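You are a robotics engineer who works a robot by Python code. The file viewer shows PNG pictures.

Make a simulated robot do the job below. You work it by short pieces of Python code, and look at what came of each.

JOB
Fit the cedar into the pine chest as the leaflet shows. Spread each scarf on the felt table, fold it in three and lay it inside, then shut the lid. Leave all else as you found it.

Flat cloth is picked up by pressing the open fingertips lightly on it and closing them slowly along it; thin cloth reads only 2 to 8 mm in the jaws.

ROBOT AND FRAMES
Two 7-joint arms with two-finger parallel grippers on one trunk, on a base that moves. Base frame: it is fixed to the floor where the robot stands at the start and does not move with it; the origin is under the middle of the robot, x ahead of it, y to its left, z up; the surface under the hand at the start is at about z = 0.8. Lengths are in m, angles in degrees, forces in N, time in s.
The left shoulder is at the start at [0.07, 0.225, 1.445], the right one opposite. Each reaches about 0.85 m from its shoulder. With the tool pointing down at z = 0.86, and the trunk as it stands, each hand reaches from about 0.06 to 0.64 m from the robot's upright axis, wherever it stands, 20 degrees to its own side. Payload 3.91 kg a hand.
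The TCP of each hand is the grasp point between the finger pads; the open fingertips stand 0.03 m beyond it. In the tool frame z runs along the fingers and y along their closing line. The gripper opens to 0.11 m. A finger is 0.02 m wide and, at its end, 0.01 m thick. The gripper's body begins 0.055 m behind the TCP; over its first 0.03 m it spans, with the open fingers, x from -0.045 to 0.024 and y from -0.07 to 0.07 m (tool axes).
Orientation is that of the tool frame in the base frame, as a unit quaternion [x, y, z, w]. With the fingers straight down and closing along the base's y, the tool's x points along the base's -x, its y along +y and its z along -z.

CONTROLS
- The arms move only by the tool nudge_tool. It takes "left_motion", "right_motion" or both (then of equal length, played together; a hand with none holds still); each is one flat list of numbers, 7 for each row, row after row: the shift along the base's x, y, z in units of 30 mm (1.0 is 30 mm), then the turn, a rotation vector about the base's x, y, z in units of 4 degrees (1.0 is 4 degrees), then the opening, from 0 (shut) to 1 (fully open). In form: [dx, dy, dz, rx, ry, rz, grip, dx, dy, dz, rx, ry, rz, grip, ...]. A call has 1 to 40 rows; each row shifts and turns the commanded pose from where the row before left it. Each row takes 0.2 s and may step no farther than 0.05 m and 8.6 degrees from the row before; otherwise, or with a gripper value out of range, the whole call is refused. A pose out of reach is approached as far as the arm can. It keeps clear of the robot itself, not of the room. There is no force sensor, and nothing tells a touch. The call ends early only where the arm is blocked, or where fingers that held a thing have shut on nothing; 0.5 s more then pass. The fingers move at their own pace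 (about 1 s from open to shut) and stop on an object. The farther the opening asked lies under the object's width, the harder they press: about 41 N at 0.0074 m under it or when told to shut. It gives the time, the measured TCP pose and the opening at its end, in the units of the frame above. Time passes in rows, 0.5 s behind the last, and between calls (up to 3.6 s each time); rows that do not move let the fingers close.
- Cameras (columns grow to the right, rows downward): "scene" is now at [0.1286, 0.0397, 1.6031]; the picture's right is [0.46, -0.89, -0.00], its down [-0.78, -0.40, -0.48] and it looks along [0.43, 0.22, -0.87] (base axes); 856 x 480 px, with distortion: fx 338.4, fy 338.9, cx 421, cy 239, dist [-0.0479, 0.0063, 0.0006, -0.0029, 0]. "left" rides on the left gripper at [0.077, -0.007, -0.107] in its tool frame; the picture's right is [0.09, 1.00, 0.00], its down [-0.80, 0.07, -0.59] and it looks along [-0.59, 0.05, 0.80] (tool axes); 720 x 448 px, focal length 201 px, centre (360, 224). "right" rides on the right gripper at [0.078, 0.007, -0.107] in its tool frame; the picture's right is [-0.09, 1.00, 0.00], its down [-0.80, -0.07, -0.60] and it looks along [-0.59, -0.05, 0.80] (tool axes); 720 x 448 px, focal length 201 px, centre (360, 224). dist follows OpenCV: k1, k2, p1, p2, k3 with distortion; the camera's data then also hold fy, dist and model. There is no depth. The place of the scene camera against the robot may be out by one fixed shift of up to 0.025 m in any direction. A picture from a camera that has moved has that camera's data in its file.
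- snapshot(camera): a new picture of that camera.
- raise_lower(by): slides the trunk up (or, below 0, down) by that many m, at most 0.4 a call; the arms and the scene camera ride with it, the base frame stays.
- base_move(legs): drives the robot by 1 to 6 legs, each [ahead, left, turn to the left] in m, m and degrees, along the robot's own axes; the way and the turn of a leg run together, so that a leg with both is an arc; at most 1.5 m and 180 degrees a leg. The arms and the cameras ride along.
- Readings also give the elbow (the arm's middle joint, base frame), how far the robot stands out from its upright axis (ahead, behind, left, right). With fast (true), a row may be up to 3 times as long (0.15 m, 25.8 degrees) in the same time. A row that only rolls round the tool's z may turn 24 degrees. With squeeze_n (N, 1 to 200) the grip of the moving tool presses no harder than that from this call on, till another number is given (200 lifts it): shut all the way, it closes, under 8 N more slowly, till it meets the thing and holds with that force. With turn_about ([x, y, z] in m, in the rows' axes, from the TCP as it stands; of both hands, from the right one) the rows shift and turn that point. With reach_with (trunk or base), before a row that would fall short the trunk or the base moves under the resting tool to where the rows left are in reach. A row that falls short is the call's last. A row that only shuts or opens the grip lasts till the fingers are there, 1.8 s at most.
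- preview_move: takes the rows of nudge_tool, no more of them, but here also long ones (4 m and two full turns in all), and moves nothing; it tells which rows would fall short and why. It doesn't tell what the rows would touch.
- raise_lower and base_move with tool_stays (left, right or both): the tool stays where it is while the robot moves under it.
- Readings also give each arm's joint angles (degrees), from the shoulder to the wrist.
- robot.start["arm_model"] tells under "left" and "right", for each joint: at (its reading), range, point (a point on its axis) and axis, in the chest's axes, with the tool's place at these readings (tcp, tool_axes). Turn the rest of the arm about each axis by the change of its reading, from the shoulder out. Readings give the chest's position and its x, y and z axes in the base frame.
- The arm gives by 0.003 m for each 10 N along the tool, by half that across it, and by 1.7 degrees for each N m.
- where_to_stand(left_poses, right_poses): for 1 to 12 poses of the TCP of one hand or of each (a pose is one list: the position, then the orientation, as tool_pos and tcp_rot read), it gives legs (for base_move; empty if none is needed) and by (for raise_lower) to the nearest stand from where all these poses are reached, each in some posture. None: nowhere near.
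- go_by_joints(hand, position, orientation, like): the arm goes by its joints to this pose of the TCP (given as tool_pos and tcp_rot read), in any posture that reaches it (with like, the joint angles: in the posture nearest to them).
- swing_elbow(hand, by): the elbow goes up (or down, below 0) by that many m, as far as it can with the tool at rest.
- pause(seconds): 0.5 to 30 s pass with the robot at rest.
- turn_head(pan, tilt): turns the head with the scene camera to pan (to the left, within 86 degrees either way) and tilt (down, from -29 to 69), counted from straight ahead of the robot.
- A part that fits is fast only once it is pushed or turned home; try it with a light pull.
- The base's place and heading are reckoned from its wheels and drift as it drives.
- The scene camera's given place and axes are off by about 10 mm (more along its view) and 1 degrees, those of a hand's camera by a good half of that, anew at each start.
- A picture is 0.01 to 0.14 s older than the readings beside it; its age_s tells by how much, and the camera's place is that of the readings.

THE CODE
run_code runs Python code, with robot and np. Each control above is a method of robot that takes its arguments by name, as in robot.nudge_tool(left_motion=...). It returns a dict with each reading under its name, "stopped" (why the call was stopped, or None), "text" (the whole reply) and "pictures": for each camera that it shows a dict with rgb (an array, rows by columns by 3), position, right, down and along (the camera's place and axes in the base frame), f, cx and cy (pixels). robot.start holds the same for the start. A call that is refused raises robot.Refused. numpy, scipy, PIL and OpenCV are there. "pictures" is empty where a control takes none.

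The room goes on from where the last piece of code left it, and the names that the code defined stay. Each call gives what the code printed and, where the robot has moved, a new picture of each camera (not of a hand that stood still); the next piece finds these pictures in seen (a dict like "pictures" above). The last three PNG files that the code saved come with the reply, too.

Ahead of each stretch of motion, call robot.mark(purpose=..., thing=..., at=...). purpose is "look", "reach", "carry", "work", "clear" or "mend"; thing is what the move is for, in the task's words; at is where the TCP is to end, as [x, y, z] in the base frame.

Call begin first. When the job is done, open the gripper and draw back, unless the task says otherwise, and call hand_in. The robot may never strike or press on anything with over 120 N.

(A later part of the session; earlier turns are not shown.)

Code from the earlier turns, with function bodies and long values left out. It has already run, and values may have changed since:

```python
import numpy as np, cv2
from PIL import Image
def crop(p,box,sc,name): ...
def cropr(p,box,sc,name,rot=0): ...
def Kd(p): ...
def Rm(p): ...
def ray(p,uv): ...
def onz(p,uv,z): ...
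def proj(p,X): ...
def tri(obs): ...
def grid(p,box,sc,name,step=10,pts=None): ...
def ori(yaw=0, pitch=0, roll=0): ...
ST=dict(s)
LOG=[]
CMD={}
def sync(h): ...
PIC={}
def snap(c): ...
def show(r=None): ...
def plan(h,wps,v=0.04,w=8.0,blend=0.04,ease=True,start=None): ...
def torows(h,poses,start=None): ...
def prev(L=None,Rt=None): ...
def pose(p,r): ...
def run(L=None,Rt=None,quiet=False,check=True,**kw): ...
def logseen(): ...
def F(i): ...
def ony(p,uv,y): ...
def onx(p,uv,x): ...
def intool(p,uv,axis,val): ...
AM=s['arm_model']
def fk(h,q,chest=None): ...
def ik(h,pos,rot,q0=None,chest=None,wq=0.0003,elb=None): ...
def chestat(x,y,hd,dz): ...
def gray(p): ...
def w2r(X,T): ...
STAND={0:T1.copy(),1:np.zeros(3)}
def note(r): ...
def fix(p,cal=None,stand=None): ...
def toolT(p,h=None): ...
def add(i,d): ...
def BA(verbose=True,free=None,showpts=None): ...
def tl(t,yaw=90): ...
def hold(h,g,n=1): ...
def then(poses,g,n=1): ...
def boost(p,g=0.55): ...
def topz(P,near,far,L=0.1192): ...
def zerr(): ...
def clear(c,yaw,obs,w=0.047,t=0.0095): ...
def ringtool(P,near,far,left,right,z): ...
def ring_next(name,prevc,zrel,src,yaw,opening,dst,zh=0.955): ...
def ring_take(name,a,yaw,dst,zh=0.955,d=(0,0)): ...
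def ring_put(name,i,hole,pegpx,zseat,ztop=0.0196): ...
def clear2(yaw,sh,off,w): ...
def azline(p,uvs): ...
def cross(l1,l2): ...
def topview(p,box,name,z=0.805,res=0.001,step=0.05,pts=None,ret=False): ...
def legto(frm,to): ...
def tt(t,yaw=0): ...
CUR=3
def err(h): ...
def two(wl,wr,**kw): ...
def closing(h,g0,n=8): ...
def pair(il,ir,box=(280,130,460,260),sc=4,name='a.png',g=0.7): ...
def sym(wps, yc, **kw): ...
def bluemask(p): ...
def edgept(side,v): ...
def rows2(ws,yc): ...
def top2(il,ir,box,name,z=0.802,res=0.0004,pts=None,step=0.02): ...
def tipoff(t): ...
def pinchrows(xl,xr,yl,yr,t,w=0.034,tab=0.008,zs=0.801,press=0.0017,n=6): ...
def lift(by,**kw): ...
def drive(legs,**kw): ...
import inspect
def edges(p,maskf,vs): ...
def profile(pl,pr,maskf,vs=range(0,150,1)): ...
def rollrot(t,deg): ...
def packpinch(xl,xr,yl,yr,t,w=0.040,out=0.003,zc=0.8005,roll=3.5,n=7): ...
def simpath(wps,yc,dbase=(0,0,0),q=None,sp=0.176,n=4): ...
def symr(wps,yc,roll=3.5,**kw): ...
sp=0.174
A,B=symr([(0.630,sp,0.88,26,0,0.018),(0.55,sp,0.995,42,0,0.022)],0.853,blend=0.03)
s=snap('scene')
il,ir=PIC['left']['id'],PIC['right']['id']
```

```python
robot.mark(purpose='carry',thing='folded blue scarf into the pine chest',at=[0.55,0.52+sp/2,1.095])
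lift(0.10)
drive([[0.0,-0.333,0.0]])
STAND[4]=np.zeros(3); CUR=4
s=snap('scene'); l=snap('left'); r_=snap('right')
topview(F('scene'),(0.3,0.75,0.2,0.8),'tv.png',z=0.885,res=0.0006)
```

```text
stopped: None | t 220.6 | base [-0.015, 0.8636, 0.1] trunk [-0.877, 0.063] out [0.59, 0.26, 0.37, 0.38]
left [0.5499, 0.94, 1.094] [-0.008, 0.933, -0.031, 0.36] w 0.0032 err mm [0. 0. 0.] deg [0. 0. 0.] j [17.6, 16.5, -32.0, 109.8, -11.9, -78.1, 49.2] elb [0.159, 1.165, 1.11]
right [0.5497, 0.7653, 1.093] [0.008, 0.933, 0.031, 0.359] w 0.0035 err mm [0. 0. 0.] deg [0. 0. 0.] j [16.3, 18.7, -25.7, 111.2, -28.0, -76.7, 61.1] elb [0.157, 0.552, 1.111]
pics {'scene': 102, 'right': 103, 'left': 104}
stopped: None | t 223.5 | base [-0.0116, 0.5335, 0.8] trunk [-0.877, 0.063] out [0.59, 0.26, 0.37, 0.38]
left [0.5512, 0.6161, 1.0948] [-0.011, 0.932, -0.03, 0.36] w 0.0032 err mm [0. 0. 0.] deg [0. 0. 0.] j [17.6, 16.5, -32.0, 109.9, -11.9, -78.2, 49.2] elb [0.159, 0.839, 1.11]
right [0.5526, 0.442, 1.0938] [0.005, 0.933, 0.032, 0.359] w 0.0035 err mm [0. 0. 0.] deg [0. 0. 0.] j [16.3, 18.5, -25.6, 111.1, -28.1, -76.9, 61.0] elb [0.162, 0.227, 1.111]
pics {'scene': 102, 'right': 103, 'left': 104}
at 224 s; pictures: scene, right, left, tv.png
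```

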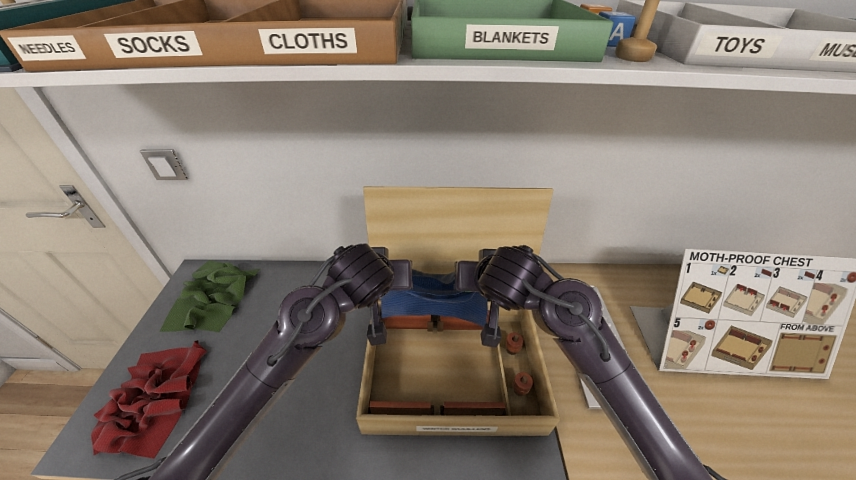

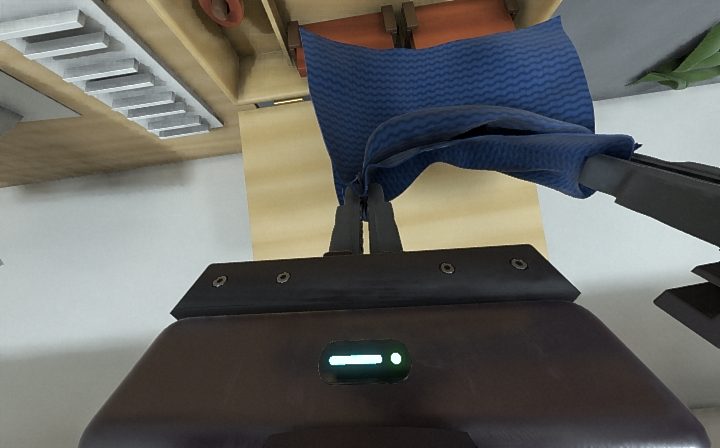

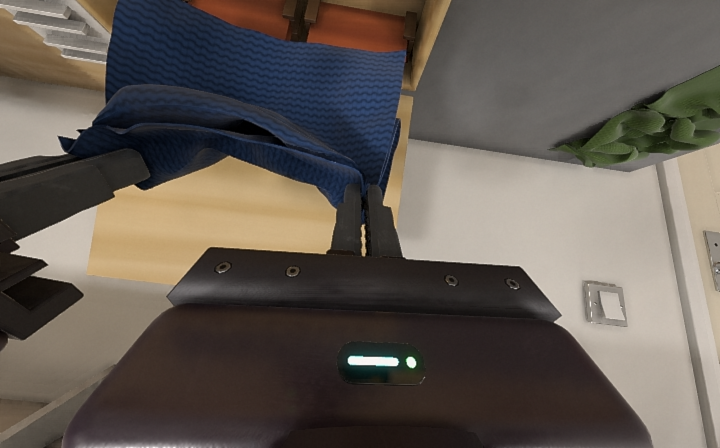

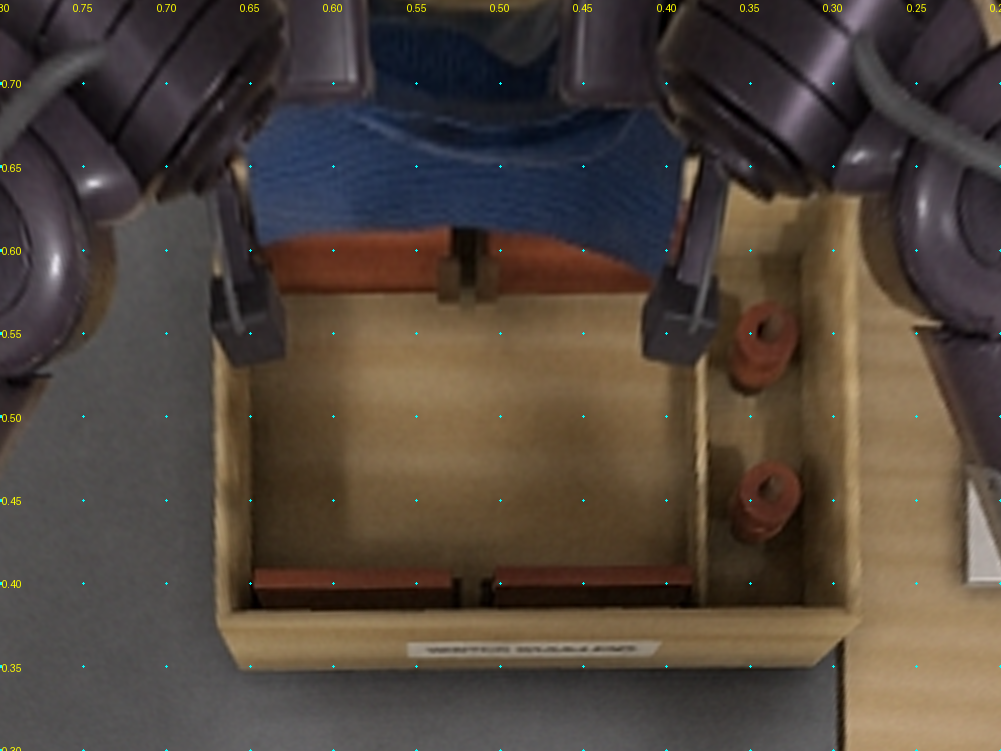

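```python
topview(boost(F('scene'),0.7),(0.35,0.68,0.26,0.72),'a.png',z=0.808,res=0.0005,step=0.02)
topview(boost(F('scene'),0.7),(0.35,0.68,0.26,0.72),'b.png',z=0.885,res=0.0005,step=0.02)
print(F('scene')['position'])
top2(PIC['left']['id'],PIC['right']['id'],(0.56,0.72,0.26,0.72),'c.png',z=0.885,res=0.0005)
```

```text
[0.1375 0.5398 1.5597]
at 224 s; pictures: a.png, b.png, c.png
```

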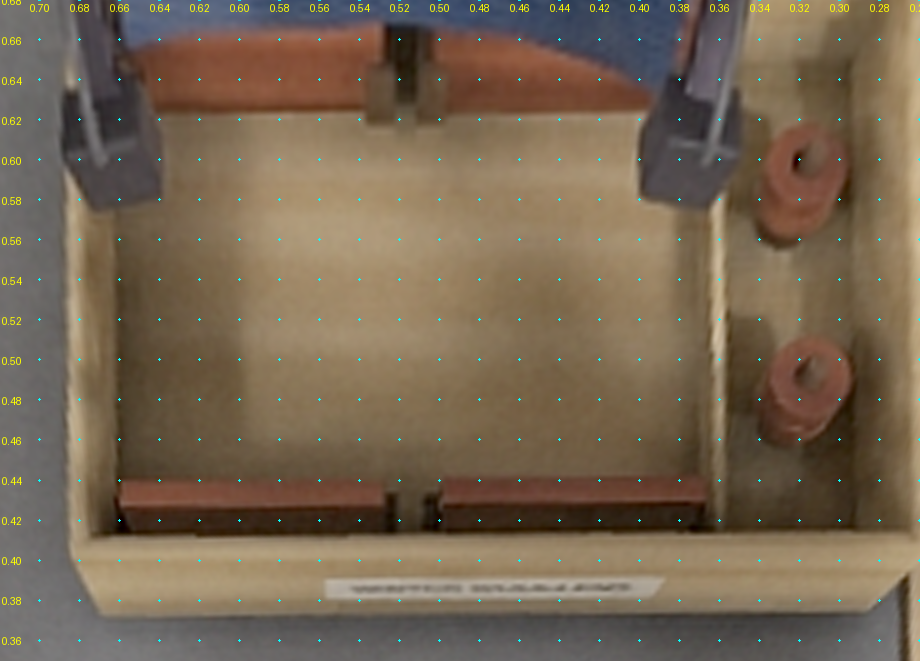

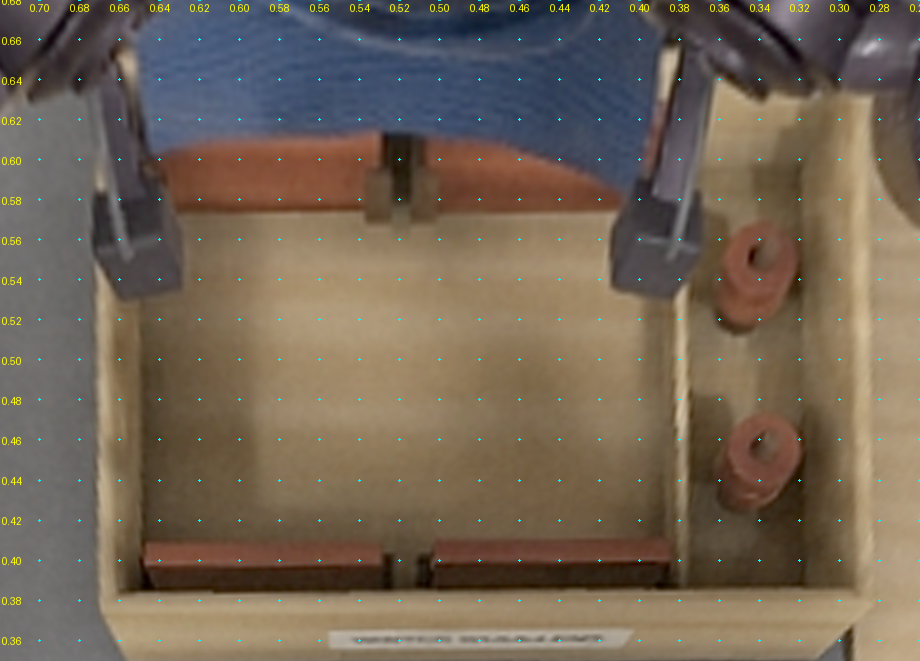

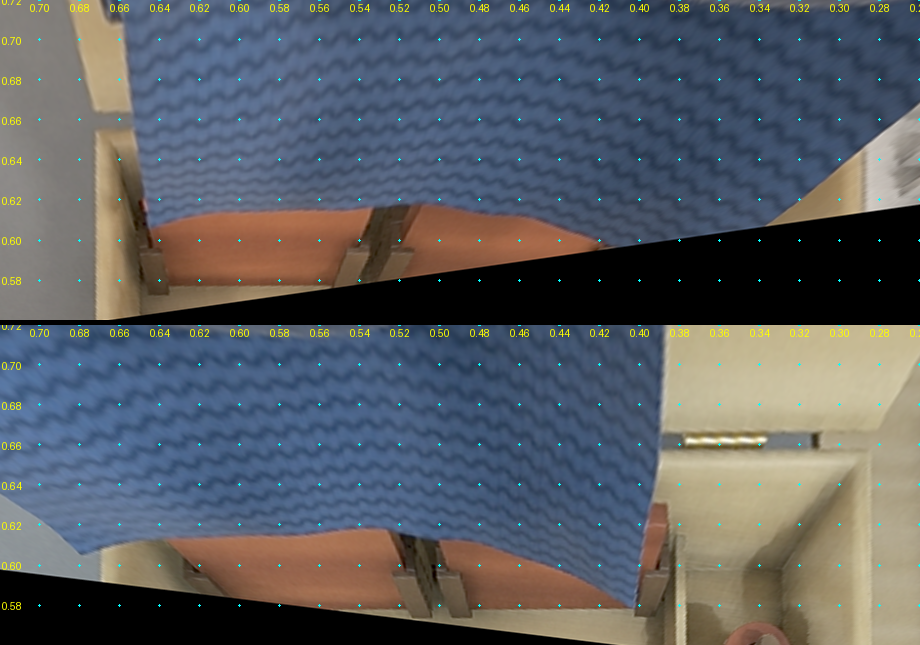

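```python
def symq(wps,yc,**kw):
    # (x, spacing, z, tilt, roll, grip[, v]); yc may be a list
    ycs=yc if np.ndim(yc) else [yc]*len(wps)
    return two([((w[0],y+w[1]/2,w[2]),rollrot(w[3],-w[4]),w[5])+tuple(w[6:]) for w,y in zip(wps,ycs)],[((w[0],y-w[1]/2,w[2]),rollrot(w[3],w[4]),w[5])+tuple(w[6:]) for w,y in zip(wps,ycs)],**kw)
CMD['left'][2]=0;CMD['right'][2]=0
A,B=symq([(0.556,0.173,1.02,36,2,0,0.022),(0.594,0.172,0.988,30,1,0,0.018),(0.588,0.171,0.968,28,0,0,0.014),(0.53,0.171,0.915,21,0,0,0.018),(0.476,0.171,0.866,16,0,0,0.018),(0.456,0.171,0.8475,15,0,0,0.012)],[0.520]+[0.519]*5,blend=0.02)
print(len(A),prev(A,B))
robot.mark(purpose='carry',thing='folded blue scarf into the pine chest',at=[0.456,0.519+0.0855,0.8475])
run(A,B)
s=snap('scene')
topview(boost(F('scene'),0.7),(0.35,0.68,0.26,0.72),'a.png',z=0.812,res=0.0005,step=0.02)
```

```text
20 every row is in reach
stopped: None | t 228.4 | base [-0.0115, 0.5334, 0.8] trunk [-0.877, 0.063] out [0.5, 0.26, 0.34, 0.38]
left [0.4555, 0.605, 0.8478] [0.0, 0.991, 0.001, 0.132] w 0.0032 err mm [-0.5  0.5  0.3] deg [ 0.1 -0.2  0. ] j [7.5, 10.4, -35.4, 84.4, -12.3, -71.4, 47.5] elb [0.11, 0.806, 1.089]
right [0.4558, 0.4344, 0.8487] [0.0, 0.991, 0.001, 0.133] w 0.0035 err mm [-0.2  0.9  1.2] deg [ 0.1 -0.3  0. ] j [7.0, 16.8, -31.7, 87.3, -27.2, -69.0, 60.7] elb [0.116, 0.237, 1.095]
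pics {'scene': 105, 'right': 107, 'left': 106}
at 229 s; pictures: scene, right, left, a.png
```

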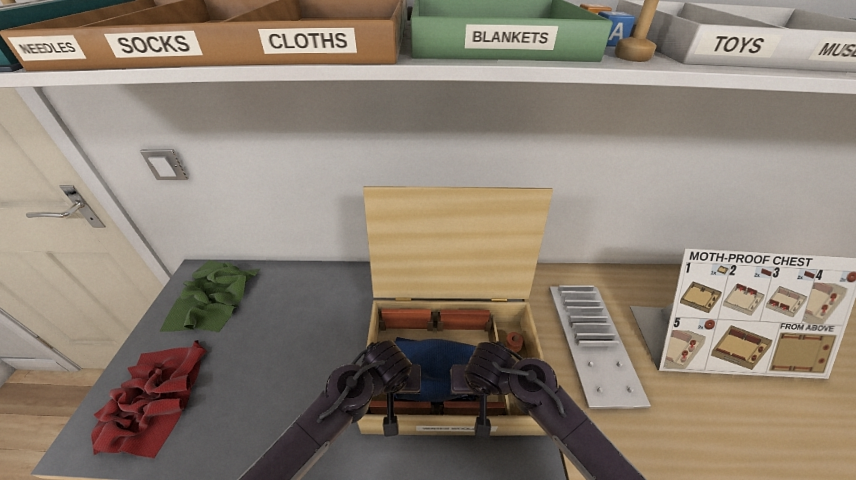

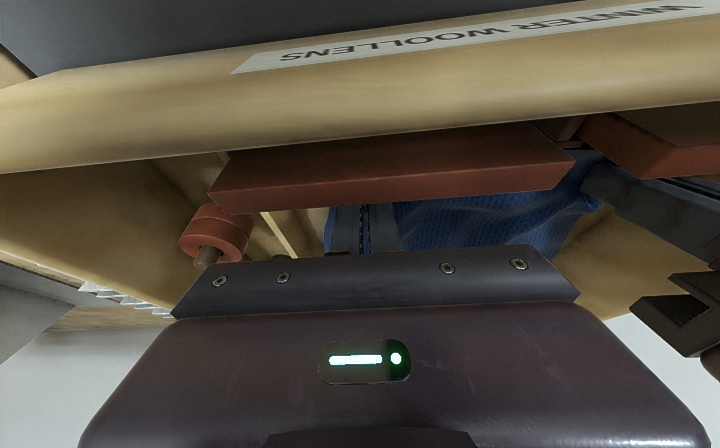

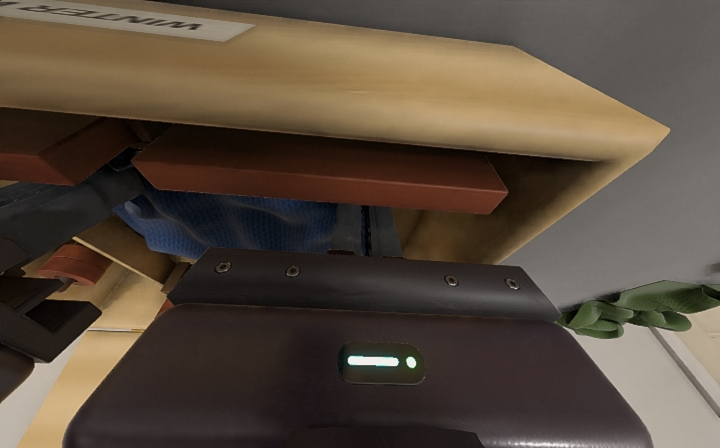

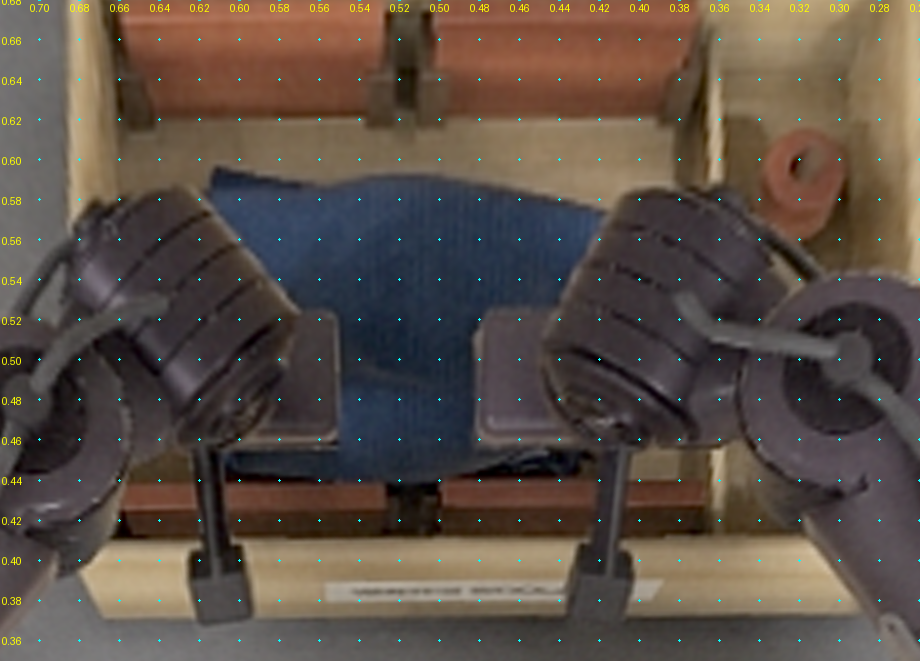

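```python
yc=0.519
ws=[(0.456,0.171,0.845,15,0)]
for k in range(1,5):
    w=0.032*k/4; ws.append((0.456,0.171+max(w-0.003,0),0.845,15,w))
ws+=[(0.456,0.200,0.845,15,0.032),(0.456,0.200,0.852,15,0.032),(0.457,0.200,0.868,15,0.032),(0.459,0.202,0.892,16,0.032),(0.462,0.21,0.92,19,0.032),(0.465,0.23,0.945,22,0.034),(0.468,0.25,0.96,24,0.036)]
A,B=rows2(ws,yc)
robot.mark(purpose='clear',thing='blue scarf in the chest',at=[0.468,yc+0.125,0.96])
run(A,B)
s=snap('scene')
topview(boost(F('scene'),0.7),(0.35,0.68,0.26,0.72),'a.png',z=0.812,res=0.0005,step=0.02)
```

```text
stopped: None | t 231.7 | base [-0.0115, 0.5334, 0.8] trunk [-0.877, 0.063] out [0.5, 0.26, 0.36, 0.38]
left [0.4676, 0.6443, 0.9602] [-0.001, 0.978, 0.0, 0.208] w 0.0357 err mm [-0.4  0.3  0.2] deg [-0.  -0.   0.1] j [2.3, 14.9, -27.0, 106.3, -15.7, -79.6, 45.3] elb [0.085, 0.831, 1.09]
right [0.468, 0.3947, 0.9602] [-0.001, 0.978, -0.001, 0.208] w 0.0357 err mm [0.  0.7 0.2] deg [-0.1 -0.   0.1] j [0.0, 17.0, -17.1, 108.0, -36.2, -77.4, 58.8] elb [0.082, 0.231, 1.093]
pics {'scene': 108, 'right': 107, 'left': 106}
at 232 s; pictures: scene, right, left, a.png
```

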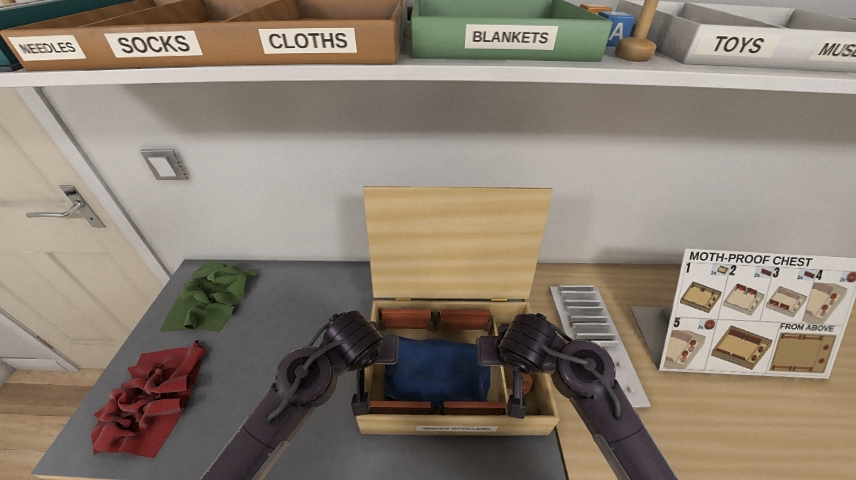

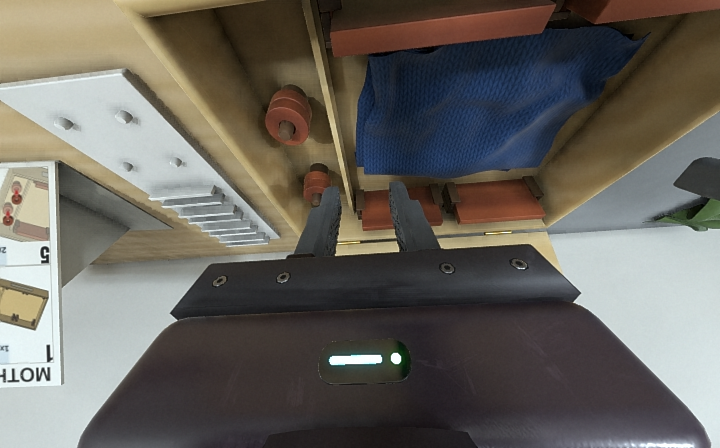

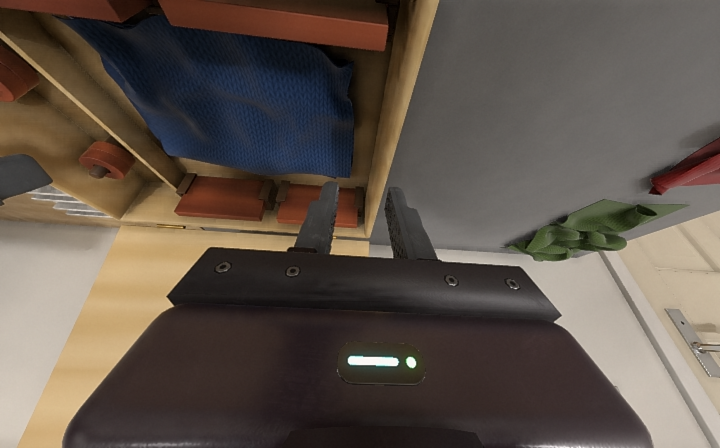

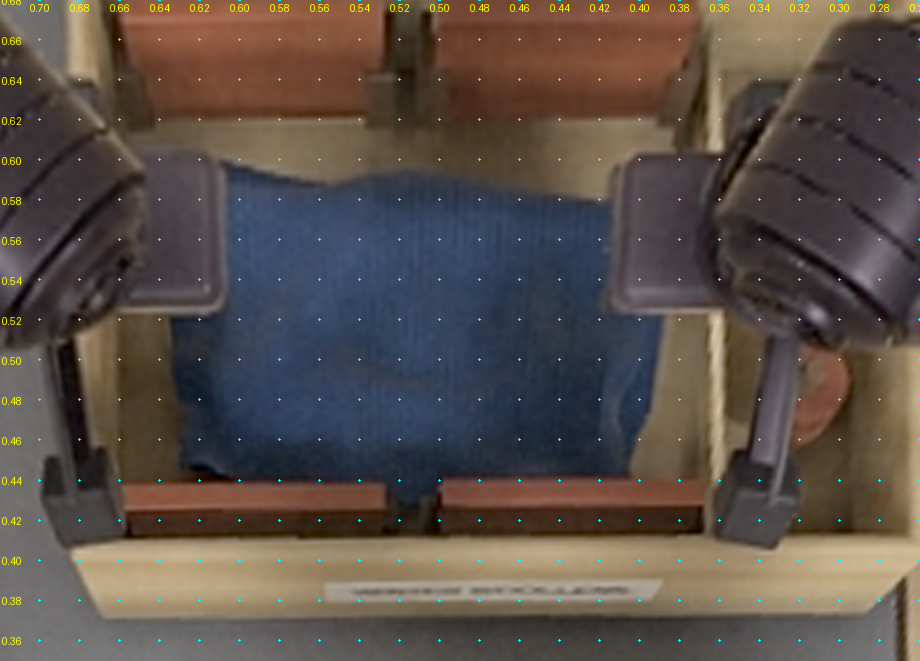

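```python
logseen()
il,ir=PIC['left']['id'],PIC['right']['id']
top2(il,ir,(0.40,0.64,0.35,0.68),'a.png',z=0.812,res=0.0004)
topview(boost(F('scene'),0.7),(0.27,0.88,1.0,1.32),'b.png',z=0.803,res=0.0006,step=0.02)
topview(boost(F(93),0.7),(0.27,0.88,1.0,1.32),'c.png',z=0.803,res=0.0006,step=0.02)
```

```text
{'scene': 110, 'right': 111, 'left': 112}
at 232 s; pictures: a.png, b.png, c.png
```

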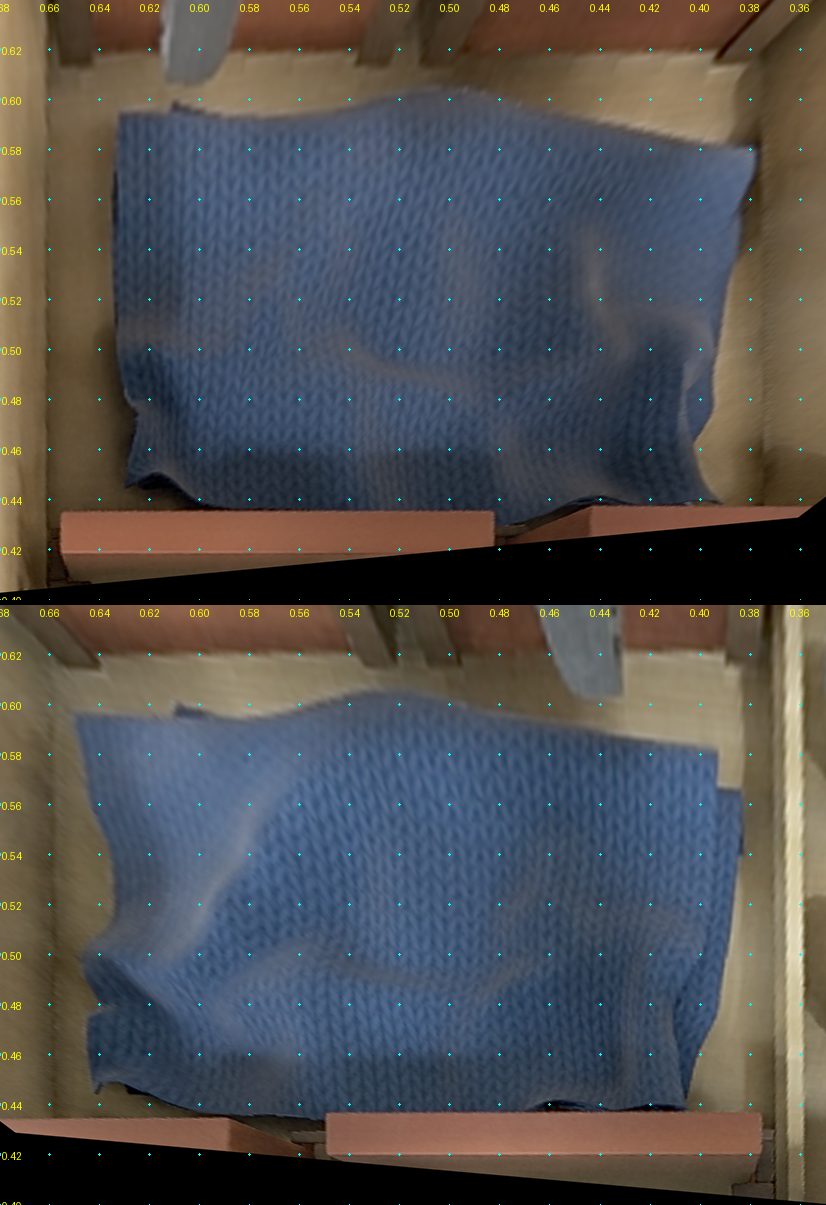

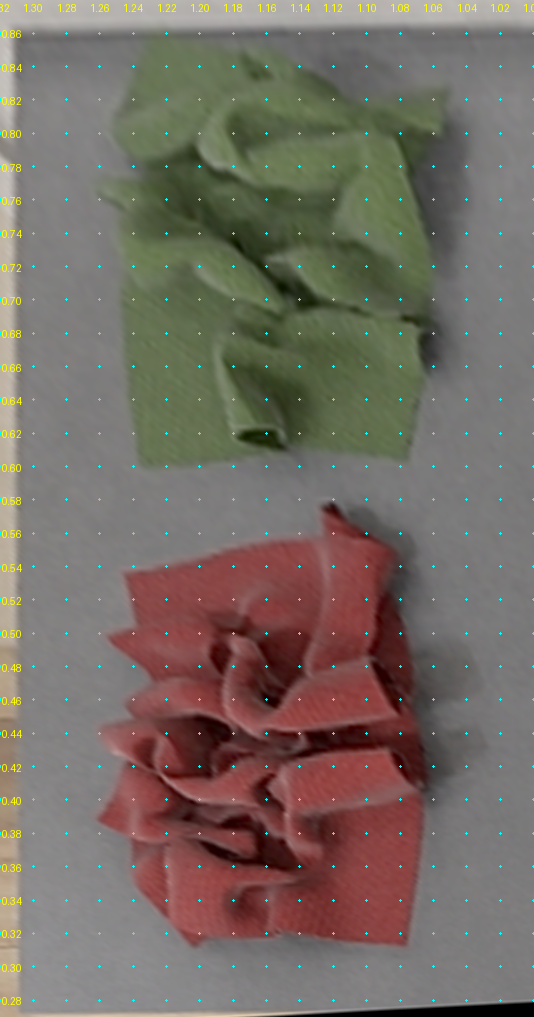

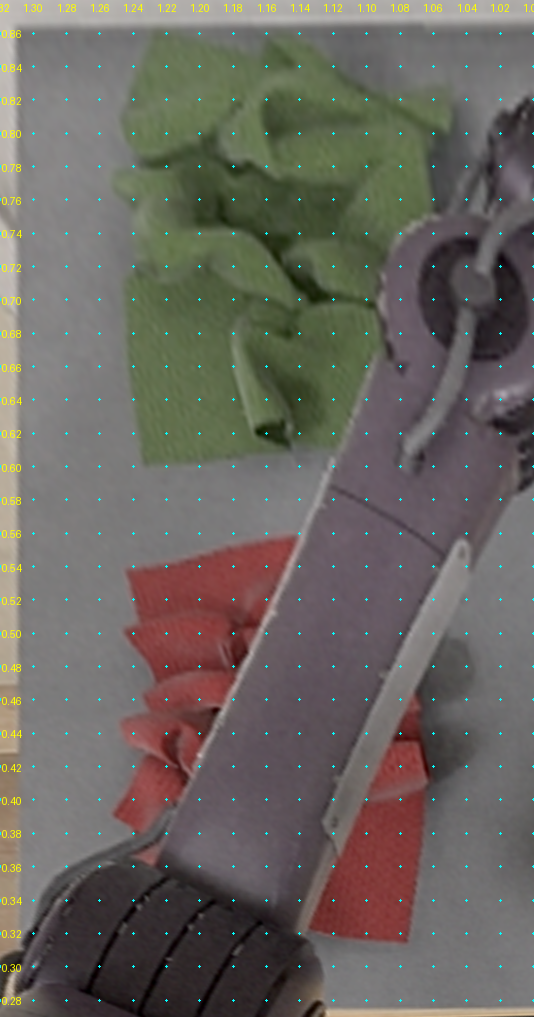

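```python
def simsym(wps,trunk,bx=-0.015,sp=0.155):
    cp=np.array([bx+0.0068,0.0,1.4444+trunk]); cR=np.eye(3)
    q=np.array([30,3,-29,67,-13,-68,40.]); out=[]
    last=np.array(wps[0],float)
    for w in wps:
        w=np.array(w,float)
        for a in np.linspace(0,1,4)[1:]:
            x,z,t=last+(w-last)*a
            q,e,ea,pts=ik('left',np.array([x,sp/2,z]),tt(t),q,(cp,cR))
        out.append('%s j1 %4.0f j2 %3.0f j4 %3.0f j6 %4.0f e%.0f'%(np.round(w,3),q[0],q[1],q[3],q[5],e*1000)); last=w
    return out
W=[(0.62,0.831,25),(0.66,1.05,50),(0.735,1.29,80),(0.745,1.24,75),(0.56,1.09,55),(0.40,0.94,35),(0.327,0.862,26),(0.307,0.832,24),(0.39,0.89,30),(0.48,1.0,44),(0.592,1.106,54),(0.76,0.95,40),(0.627,0.835,25)]
for tr in(-0.063,-0.11,-0.163):
    print(tr); print('\n'.join(simsym(W,tr)))
```

```text
-0.063
[ 0.62   0.831 25.   ] j1   32 j2  -0 j4  43 j6  -49 e0
[ 0.66  1.05 50.  ] j1   30 j2  14 j4  83 j6  -59 e0
[ 0.735  1.29  80.   ] j1   50 j2  16 j4  85 j6  -51 e0
[ 0.745  1.24  75.   ] j1   48 j2  15 j4  80 j6  -50 e0
[ 0.56  1.09 55.  ] j1   26 j2  29 j4 108 j6  -68 e0
[ 0.4   0.94 35.  ] j1   10 j2  34 j4 113 j6  -70 e0
[ 0.327  0.862 26.   ] j1    0 j2  33 j4 107 j6  -65 e0
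[ 0.307  0.832 24.   ] j1   -2 j2  32 j4 104 j6  -62 e0
[ 0.39  0.89 30.  ] j1    4 j2  30 j4 106 j6  -66 e0
[ 0.48  1.   44.  ] j1   17 j2  32 j4 111 j6  -69 e0
[ 0.592  1.106 54.   ] j1   27 j2  23 j4 104 j6  -68 e0
[ 0.76  0.95 40.  ] j1   60 j2 -11 j4   7 j6  -30 e1
[ 0.627  0.835 25.   ] j1   58 j2 -13 j4   4 j6   -2 e10
-0.11
[ 0.62   0.831 25.   ] j1   30 j2   3 j4  56 j6  -58 e0
[ 0.66  1.05 50.  ] j1   33 j2  14 j4  88 j6  -65 e0
[ 0.735  1.29  80.   ] j1   55 j2  17 j4  86 j6  -56 e0
[ 0.745  1.24  75.   ] j1   52 j2  15 j4  82 j6  -55 e0
[ 0.56  1.09 55.  ] j1   29 j2  29 j4 113 j6  -74 e0
[ 0.4   0.94 35.  ] j1   14 j2  38 j4 120 j6  -77 e0
[ 0.327  0.862 26.   ] j1    6 j2  38 j4 116 j6  -73 e0
[ 0.307  0.832 24.   ] j1    4 j2  37 j4 113 j6  -70 e0
[ 0.39  0.89 30.  ] j1    6 j2  33 j4 114 j6  -73 e0
[ 0.48  1.   44.  ] j1   20 j2  34 j4 117 j6  -76 e0
[ 0.592  1.106 54.   ] j1   29 j2  23 j4 108 j6  -75 e0
[ 0.76  0.95 40.  ] j1   52 j2  -3 j4  34 j6  -45 e0
[ 0.627  0.835 25.   ] j1   31 j2   2 j4  54 j6  -58 e0
-0.163
[ 0.62   0.831 25.   ] j1   28 j2   4 j4  66 j6  -67 e0
[ 0.66  1.05 50.  ] j1   35 j2  13 j4  91 j6  -72 e0
[ 0.735  1.29  80.   ] j1   60 j2  16 j4  86 j6  -60 e0
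[ 0.745  1.24  75.   ] j1   57 j2  15 j4  83 j6  -59 e0
[ 0.56  1.09 55.  ] j1   30 j2  25 j4 117 j6  -81 e0
[ 0.4   0.94 35.  ] j1   12 j2  37 j4 127 j6  -85 e0
[ 0.327  0.862 26.   ] j1    7 j2  40 j4 125 j6  -81 e0
[ 0.307  0.832 24.   ] j1    7 j2  41 j4 122 j6  -78 e0
[ 0.39  0.89 30.  ] j1    6 j2  33 j4 122 j6  -81 e0
[ 0.48  1.   44.  ] j1   19 j2  31 j4 123 j6  -84 e0
[ 0.592  1.106 54.   ] j1   31 j2  18 j4 111 j6  -82 e0
[ 0.76  0.95 40.  ] j1   51 j2  -1 j4  45 j6  -55 e0
[ 0.627  0.835 25.   ] j1   29 j2   3 j4  65 j6  -67 e0
at 232 s; pictures: none, as the robot has not moved
```

```python
sc=[q for q in LOG if q['cam']=='scene' and q['id']>=48]
for q in sc: print(q['id'],np.round(q['position'],3),np.round(q['along'],2))
W=np.vstack([np.hstack([cv2.resize(np.ascontiguousarray(boost(LOG[i],0.7)['rgb'][:200,100:400]),(600,400)) for i in r]) for r in((48,51,58),(61,63,83))])
Image.fromarray(W).save('m.png')
```

```text
48 [0.122 0.864 1.636] [ 0.74  0.   -0.67]
51 [0.156 0.865 1.436] [ 0.74  0.   -0.67]
58 [0.157 0.865 1.436] [ 0.74  0.   -0.67]
61 [0.158 0.864 1.436] [ 0.74  0.   -0.67]
62 [0.158 0.865 1.436] [ 0.74  0.   -0.67]
63 [0.158 0.865 1.436] [ 0.74  0.   -0.67]
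66 [0.153 0.864 1.436] [ 0.74  0.   -0.67]
71 [0.154 0.864 1.436] [ 0.74  0.   -0.67]
76 [0.155 0.864 1.436] [ 0.74  0.   -0.67]
77 [0.154 0.864 1.472] [ 0.74  0.   -0.67]
82 [0.156 0.864 1.472] [ 0.74  0.   -0.67]
83 [0.156 0.864 1.472] [ 0.74  0.   -0.67]
86 [0.158 0.864 1.472] [ 0.74  0.   -0.67]
89 [0.156 0.864 1.472] [ 0.74  0.   -0.67]
90 [0.158 0.864 1.472] [ 0.74  0.   -0.67]
93 [0.157 0.864 1.472] [ 0.74  0.   -0.67]
96 [0.157 0.864 1.472] [ 0.74  0.   -0.67]
101 [0.156 0.864 1.472] [ 0.74  0.   -0.67]
102 [0.156 0.865 1.472] [ 0.74  0.   -0.67]
105 [0.158 0.538 1.572] [ 0.74  0.01 -0.67]
108 [0.157 0.538 1.572] [ 0.74  0.01 -0.67]
109 [0.157 0.539 1.572] [ 0.74  0.01 -0.67]
110 [0.157 0.539 1.572] [ 0.74  0.01 -0.67]
at 232 s; pictures: m.png
```

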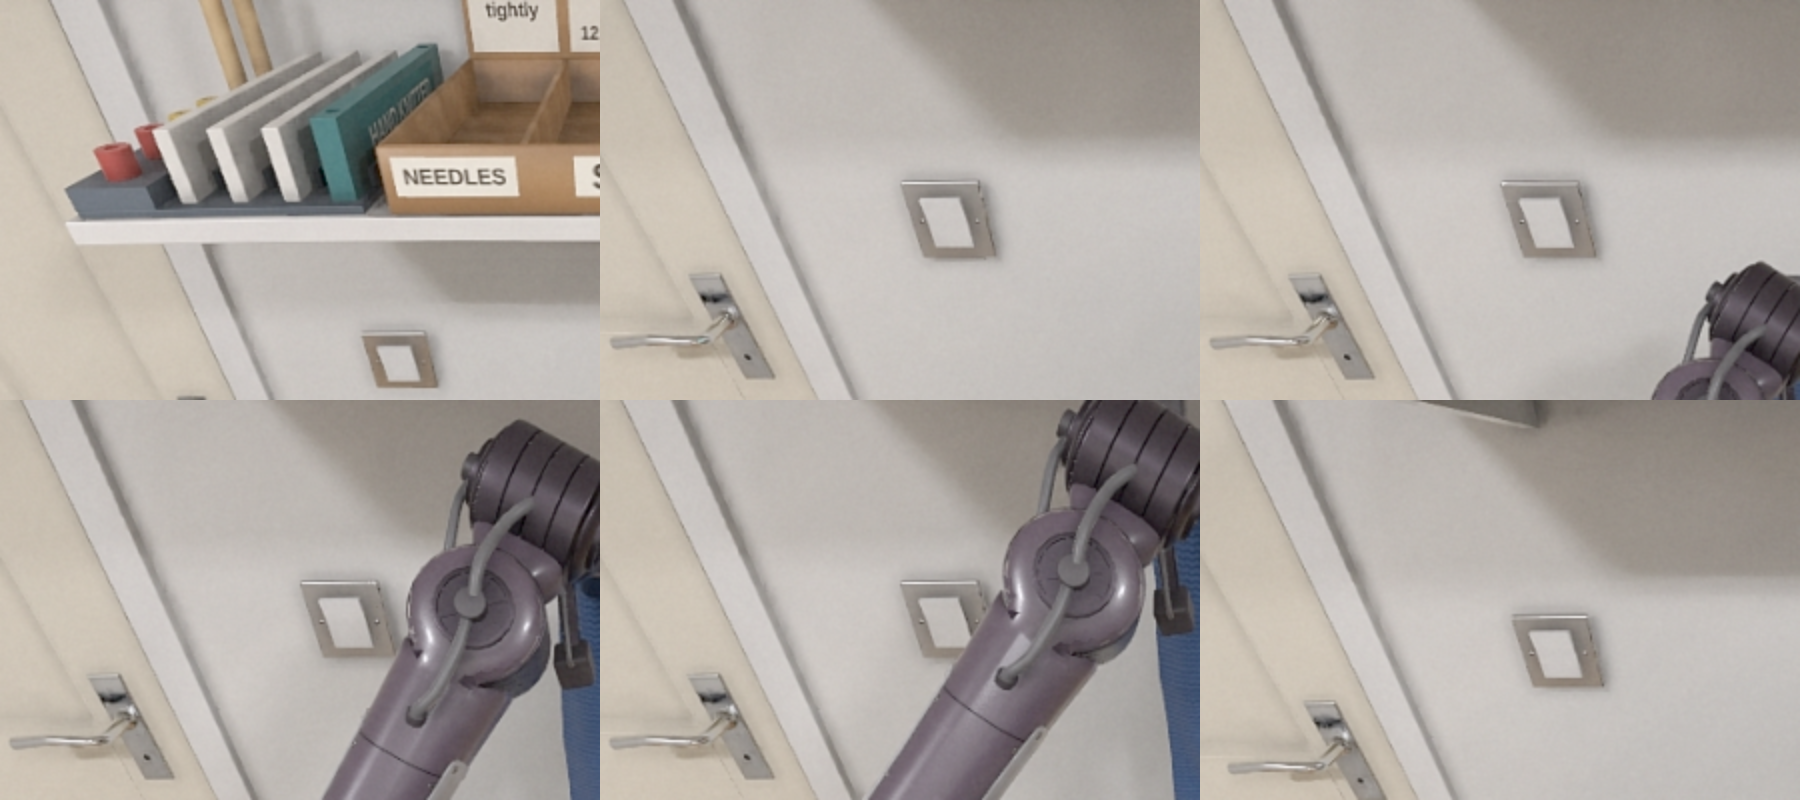

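```python
p=F(83)
b=onx(p,(270,13.5),0.878); print('tip at wall',b)
print('slope pt',ony(p,(210,0),b[1]), ony(p,(210,0),b[1]+0.01))
b2=onx(p,(760,23),0.878); print('other',b2)
print('shelf corner',onx(F(48),(138,121),0.595),onx(F(48),(135,111),0.595))
```

```text
tip at wall [0.878  1.162  1.3571]
slope pt [0.6805 1.162  1.4021] [0.699  1.172  1.4002]
other [0.878  0.2182 1.3575]
shelf corner [0.595  1.309  1.4206] [0.595  1.305  1.4363]
at 232 s; pictures: none, as the robot has not moved
```

```python
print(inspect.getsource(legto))
b=BA(); print(b)
leg=legto(b,(-0.016,1.155,0.0)); print(leg)
```

```text
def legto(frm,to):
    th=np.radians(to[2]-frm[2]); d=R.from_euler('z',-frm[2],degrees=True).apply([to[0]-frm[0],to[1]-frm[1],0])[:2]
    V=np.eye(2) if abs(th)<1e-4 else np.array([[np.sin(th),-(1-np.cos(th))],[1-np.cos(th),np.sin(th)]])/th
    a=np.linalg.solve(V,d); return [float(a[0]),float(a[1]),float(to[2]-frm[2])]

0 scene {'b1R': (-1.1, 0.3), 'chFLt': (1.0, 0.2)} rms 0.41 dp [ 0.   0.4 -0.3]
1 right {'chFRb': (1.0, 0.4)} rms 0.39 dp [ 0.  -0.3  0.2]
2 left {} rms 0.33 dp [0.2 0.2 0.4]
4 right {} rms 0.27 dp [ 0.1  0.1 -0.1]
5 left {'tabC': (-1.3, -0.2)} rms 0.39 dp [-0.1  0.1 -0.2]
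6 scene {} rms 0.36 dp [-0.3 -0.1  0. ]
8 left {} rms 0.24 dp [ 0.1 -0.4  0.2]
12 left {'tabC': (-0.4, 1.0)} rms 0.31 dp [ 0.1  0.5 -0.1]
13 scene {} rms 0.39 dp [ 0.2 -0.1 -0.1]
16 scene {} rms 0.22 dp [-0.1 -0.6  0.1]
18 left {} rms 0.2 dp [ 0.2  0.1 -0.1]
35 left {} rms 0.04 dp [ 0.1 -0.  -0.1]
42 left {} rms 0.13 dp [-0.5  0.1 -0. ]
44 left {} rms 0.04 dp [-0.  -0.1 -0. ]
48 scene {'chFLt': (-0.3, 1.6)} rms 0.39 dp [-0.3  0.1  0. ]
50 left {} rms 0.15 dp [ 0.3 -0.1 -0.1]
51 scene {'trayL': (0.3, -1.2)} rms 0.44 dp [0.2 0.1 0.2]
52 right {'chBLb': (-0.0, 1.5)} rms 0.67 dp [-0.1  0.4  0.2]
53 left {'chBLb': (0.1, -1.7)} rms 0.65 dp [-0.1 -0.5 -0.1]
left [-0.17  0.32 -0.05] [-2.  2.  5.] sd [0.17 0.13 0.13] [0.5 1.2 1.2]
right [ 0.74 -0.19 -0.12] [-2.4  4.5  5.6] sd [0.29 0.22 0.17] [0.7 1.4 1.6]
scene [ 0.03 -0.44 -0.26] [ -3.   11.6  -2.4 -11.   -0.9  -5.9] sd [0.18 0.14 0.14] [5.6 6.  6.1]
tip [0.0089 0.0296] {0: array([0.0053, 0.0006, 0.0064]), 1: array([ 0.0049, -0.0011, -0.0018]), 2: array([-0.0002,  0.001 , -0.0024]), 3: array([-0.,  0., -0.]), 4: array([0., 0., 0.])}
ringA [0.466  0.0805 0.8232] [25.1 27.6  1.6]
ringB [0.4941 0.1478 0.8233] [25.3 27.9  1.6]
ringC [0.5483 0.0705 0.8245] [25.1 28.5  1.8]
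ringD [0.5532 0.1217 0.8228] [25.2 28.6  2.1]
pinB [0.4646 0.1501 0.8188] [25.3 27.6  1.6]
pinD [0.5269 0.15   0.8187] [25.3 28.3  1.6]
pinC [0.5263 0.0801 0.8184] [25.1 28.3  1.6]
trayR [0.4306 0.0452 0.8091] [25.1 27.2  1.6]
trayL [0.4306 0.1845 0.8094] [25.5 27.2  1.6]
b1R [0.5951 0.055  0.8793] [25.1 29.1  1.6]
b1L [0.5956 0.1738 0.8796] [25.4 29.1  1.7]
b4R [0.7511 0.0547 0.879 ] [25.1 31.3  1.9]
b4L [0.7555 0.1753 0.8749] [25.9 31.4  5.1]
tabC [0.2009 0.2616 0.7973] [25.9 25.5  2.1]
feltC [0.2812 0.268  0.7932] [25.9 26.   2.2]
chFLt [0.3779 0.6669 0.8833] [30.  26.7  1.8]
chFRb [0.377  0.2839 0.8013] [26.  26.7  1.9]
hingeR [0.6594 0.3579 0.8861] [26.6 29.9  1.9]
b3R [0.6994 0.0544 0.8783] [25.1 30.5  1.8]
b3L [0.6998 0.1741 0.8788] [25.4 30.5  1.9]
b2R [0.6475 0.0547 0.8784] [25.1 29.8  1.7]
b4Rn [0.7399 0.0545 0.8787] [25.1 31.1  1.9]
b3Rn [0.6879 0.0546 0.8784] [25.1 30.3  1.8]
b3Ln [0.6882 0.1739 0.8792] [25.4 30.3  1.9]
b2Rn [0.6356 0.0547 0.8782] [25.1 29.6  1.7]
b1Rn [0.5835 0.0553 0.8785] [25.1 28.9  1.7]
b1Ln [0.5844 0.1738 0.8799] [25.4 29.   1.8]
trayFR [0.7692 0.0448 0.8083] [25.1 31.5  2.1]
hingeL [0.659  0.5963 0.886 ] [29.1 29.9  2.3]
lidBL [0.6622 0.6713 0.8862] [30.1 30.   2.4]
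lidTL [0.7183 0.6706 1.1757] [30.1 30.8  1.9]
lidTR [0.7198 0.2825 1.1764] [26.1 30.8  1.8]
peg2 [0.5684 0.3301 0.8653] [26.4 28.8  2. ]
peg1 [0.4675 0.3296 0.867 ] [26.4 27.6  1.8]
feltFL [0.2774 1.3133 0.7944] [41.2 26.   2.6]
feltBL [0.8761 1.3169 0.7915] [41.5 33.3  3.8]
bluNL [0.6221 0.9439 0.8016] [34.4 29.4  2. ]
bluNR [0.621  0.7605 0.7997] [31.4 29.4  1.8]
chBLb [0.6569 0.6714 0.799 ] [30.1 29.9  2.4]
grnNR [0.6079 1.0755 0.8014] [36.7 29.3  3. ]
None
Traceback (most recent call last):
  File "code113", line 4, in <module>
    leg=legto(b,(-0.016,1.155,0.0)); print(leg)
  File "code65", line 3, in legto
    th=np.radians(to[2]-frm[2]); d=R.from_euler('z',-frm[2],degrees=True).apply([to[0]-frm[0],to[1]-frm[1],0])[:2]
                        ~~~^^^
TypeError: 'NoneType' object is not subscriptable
at 232 s; pictures: none, as the robot has not moved
```

```python
def base(): return ST['robot x, y, heading']
leg=legto(base(),(-0.018,1.155,0.0)); print(leg)
robot.mark(purpose='reach',thing='green scarf: near corners',at=[0.612,1.21,0.90])
drive([leg]); STAND[5]=np.zeros(3); CUR=5
s=snap('scene')
topview(boost(F('scene'),0.7),(0.27,0.88,1.0,1.32),'b.png',z=0.803,res=0.0006,step=0.02)
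```

```text
[-0.0021603077467914327, 0.621635279851038, -0.8]
stopped: None | t 235.6 | base [-0.0118, 1.1546, 0.1] trunk [-0.876, 0.064] out [0.5, 0.26, 0.36, 0.38]
left [0.4653, 1.2523, 0.9608] [0.007, 0.978, -0.001, 0.208] w 0.0357 err mm [0. 0. 0.] deg [0. 0. 0.] j [2.2, 14.8, -26.8, 106.4, -15.8, -79.6, 45.2] elb [0.085, 1.445, 1.09]
right [0.4621, 1.0026, 0.96] [0.007, 0.978, -0.001, 0.208] w 0.0357 err mm [0. 0. 0.] deg [0. 0. 0.] j [0.0, 17.0, -17.1, 108.0, -36.1, -77.4, 58.8] elb [0.074, 0.845, 1.093]
pics {'scene': 110, 'right': 111, 'left': 112}
at 236 s; pictures: scene, right, left, b.png
```

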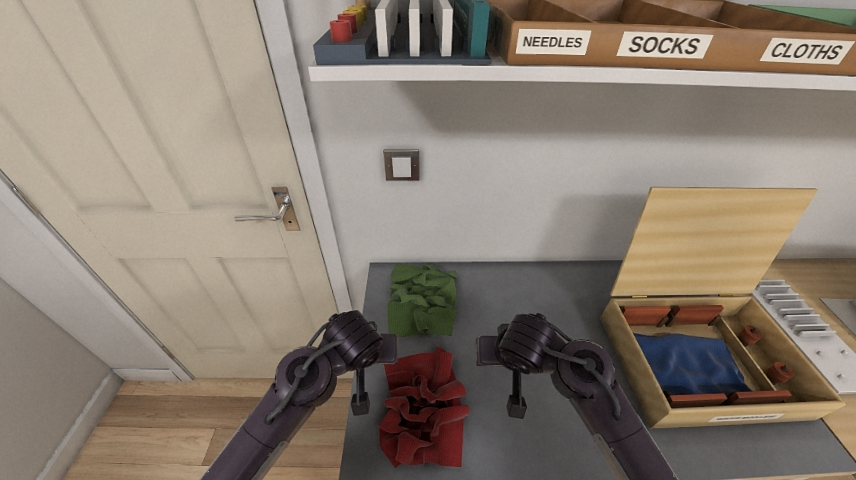

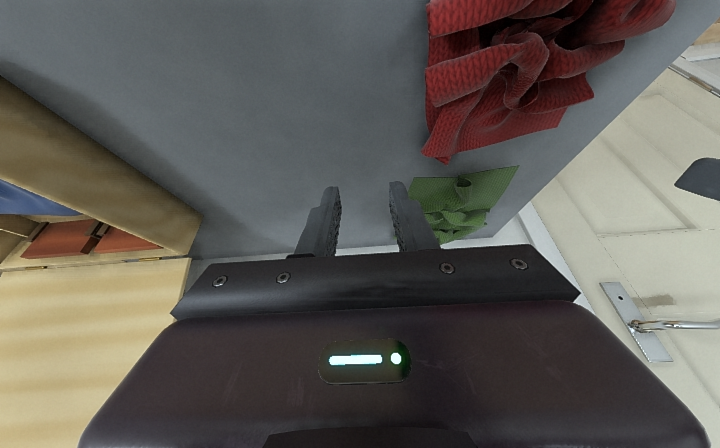

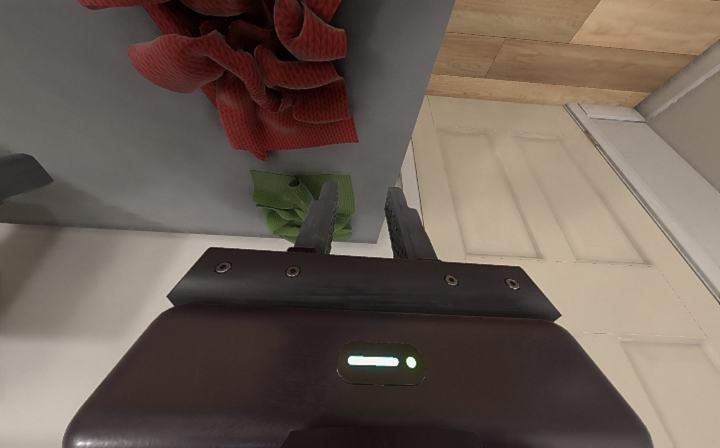

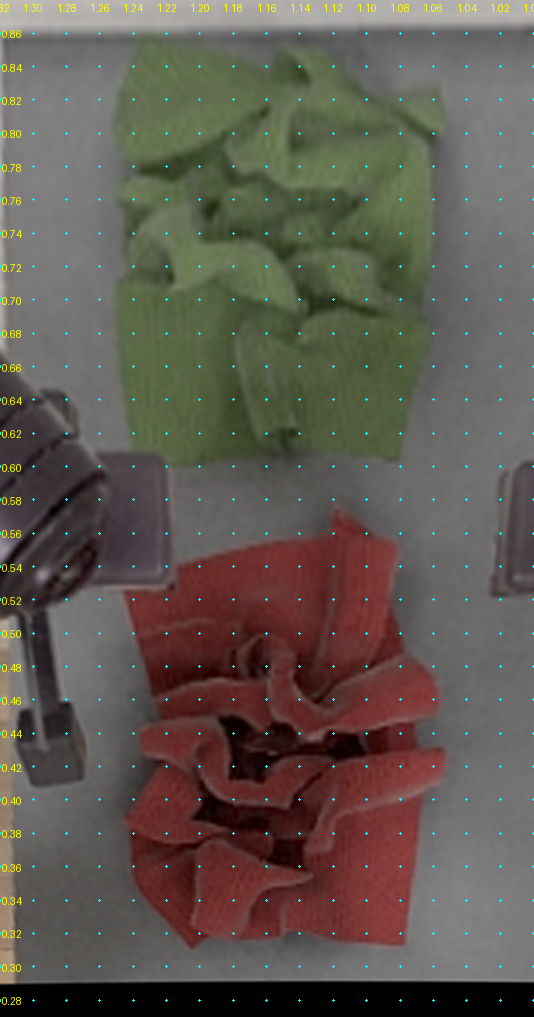

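```python
A,B=two([((0.606,1.250,0.935),tt(25),0.034/0.11)],[((0.606,1.098,0.925),tt(25),0.034/0.11)],v=0.035)
robot.mark(purpose='reach',thing='green scarf: near corners',at=[0.606,1.098,0.873])
run(A,B,quiet=True)
lift(-0.052)
l=snap('left'); r_=snap('right')
il,ir=PIC['left']['id'],PIC['right']['id']
top2(il,ir,(0.56,0.72,1.02,1.30),'a.png',z=0.801,res=0.0003)
```

```text
stopped: None | t 239.3 | base [-0.0118, 1.1547, 0.1] trunk [-0.824, 0.116] out [0.64, 0.26, 0.32, 0.32]
left [0.6059, 1.2515, 0.8836] [0.002, 0.976, 0.0, 0.217] w 0.0357 err mm [0. 0. 0.] deg [0. 0. 0.] j [24.5, 6.4, -26.1, 73.1, -15.4, -68.8, 40.5] elb [0.196, 1.402, 1.065]
right [0.6056, 1.0987, 0.8728] [-0.001, 0.976, -0.002, 0.216] w 0.0357 err mm [0. 0. 0.] deg [0. 0. 0.] j [31.2, 6.6, -37.2, 66.5, -21.8, -66.0, 56.7] elb [0.224, 0.905, 1.082]
pics {'scene': 113, 'right': 111, 'left': 112}
at 239 s; pictures: scene, right, left, a.png
```

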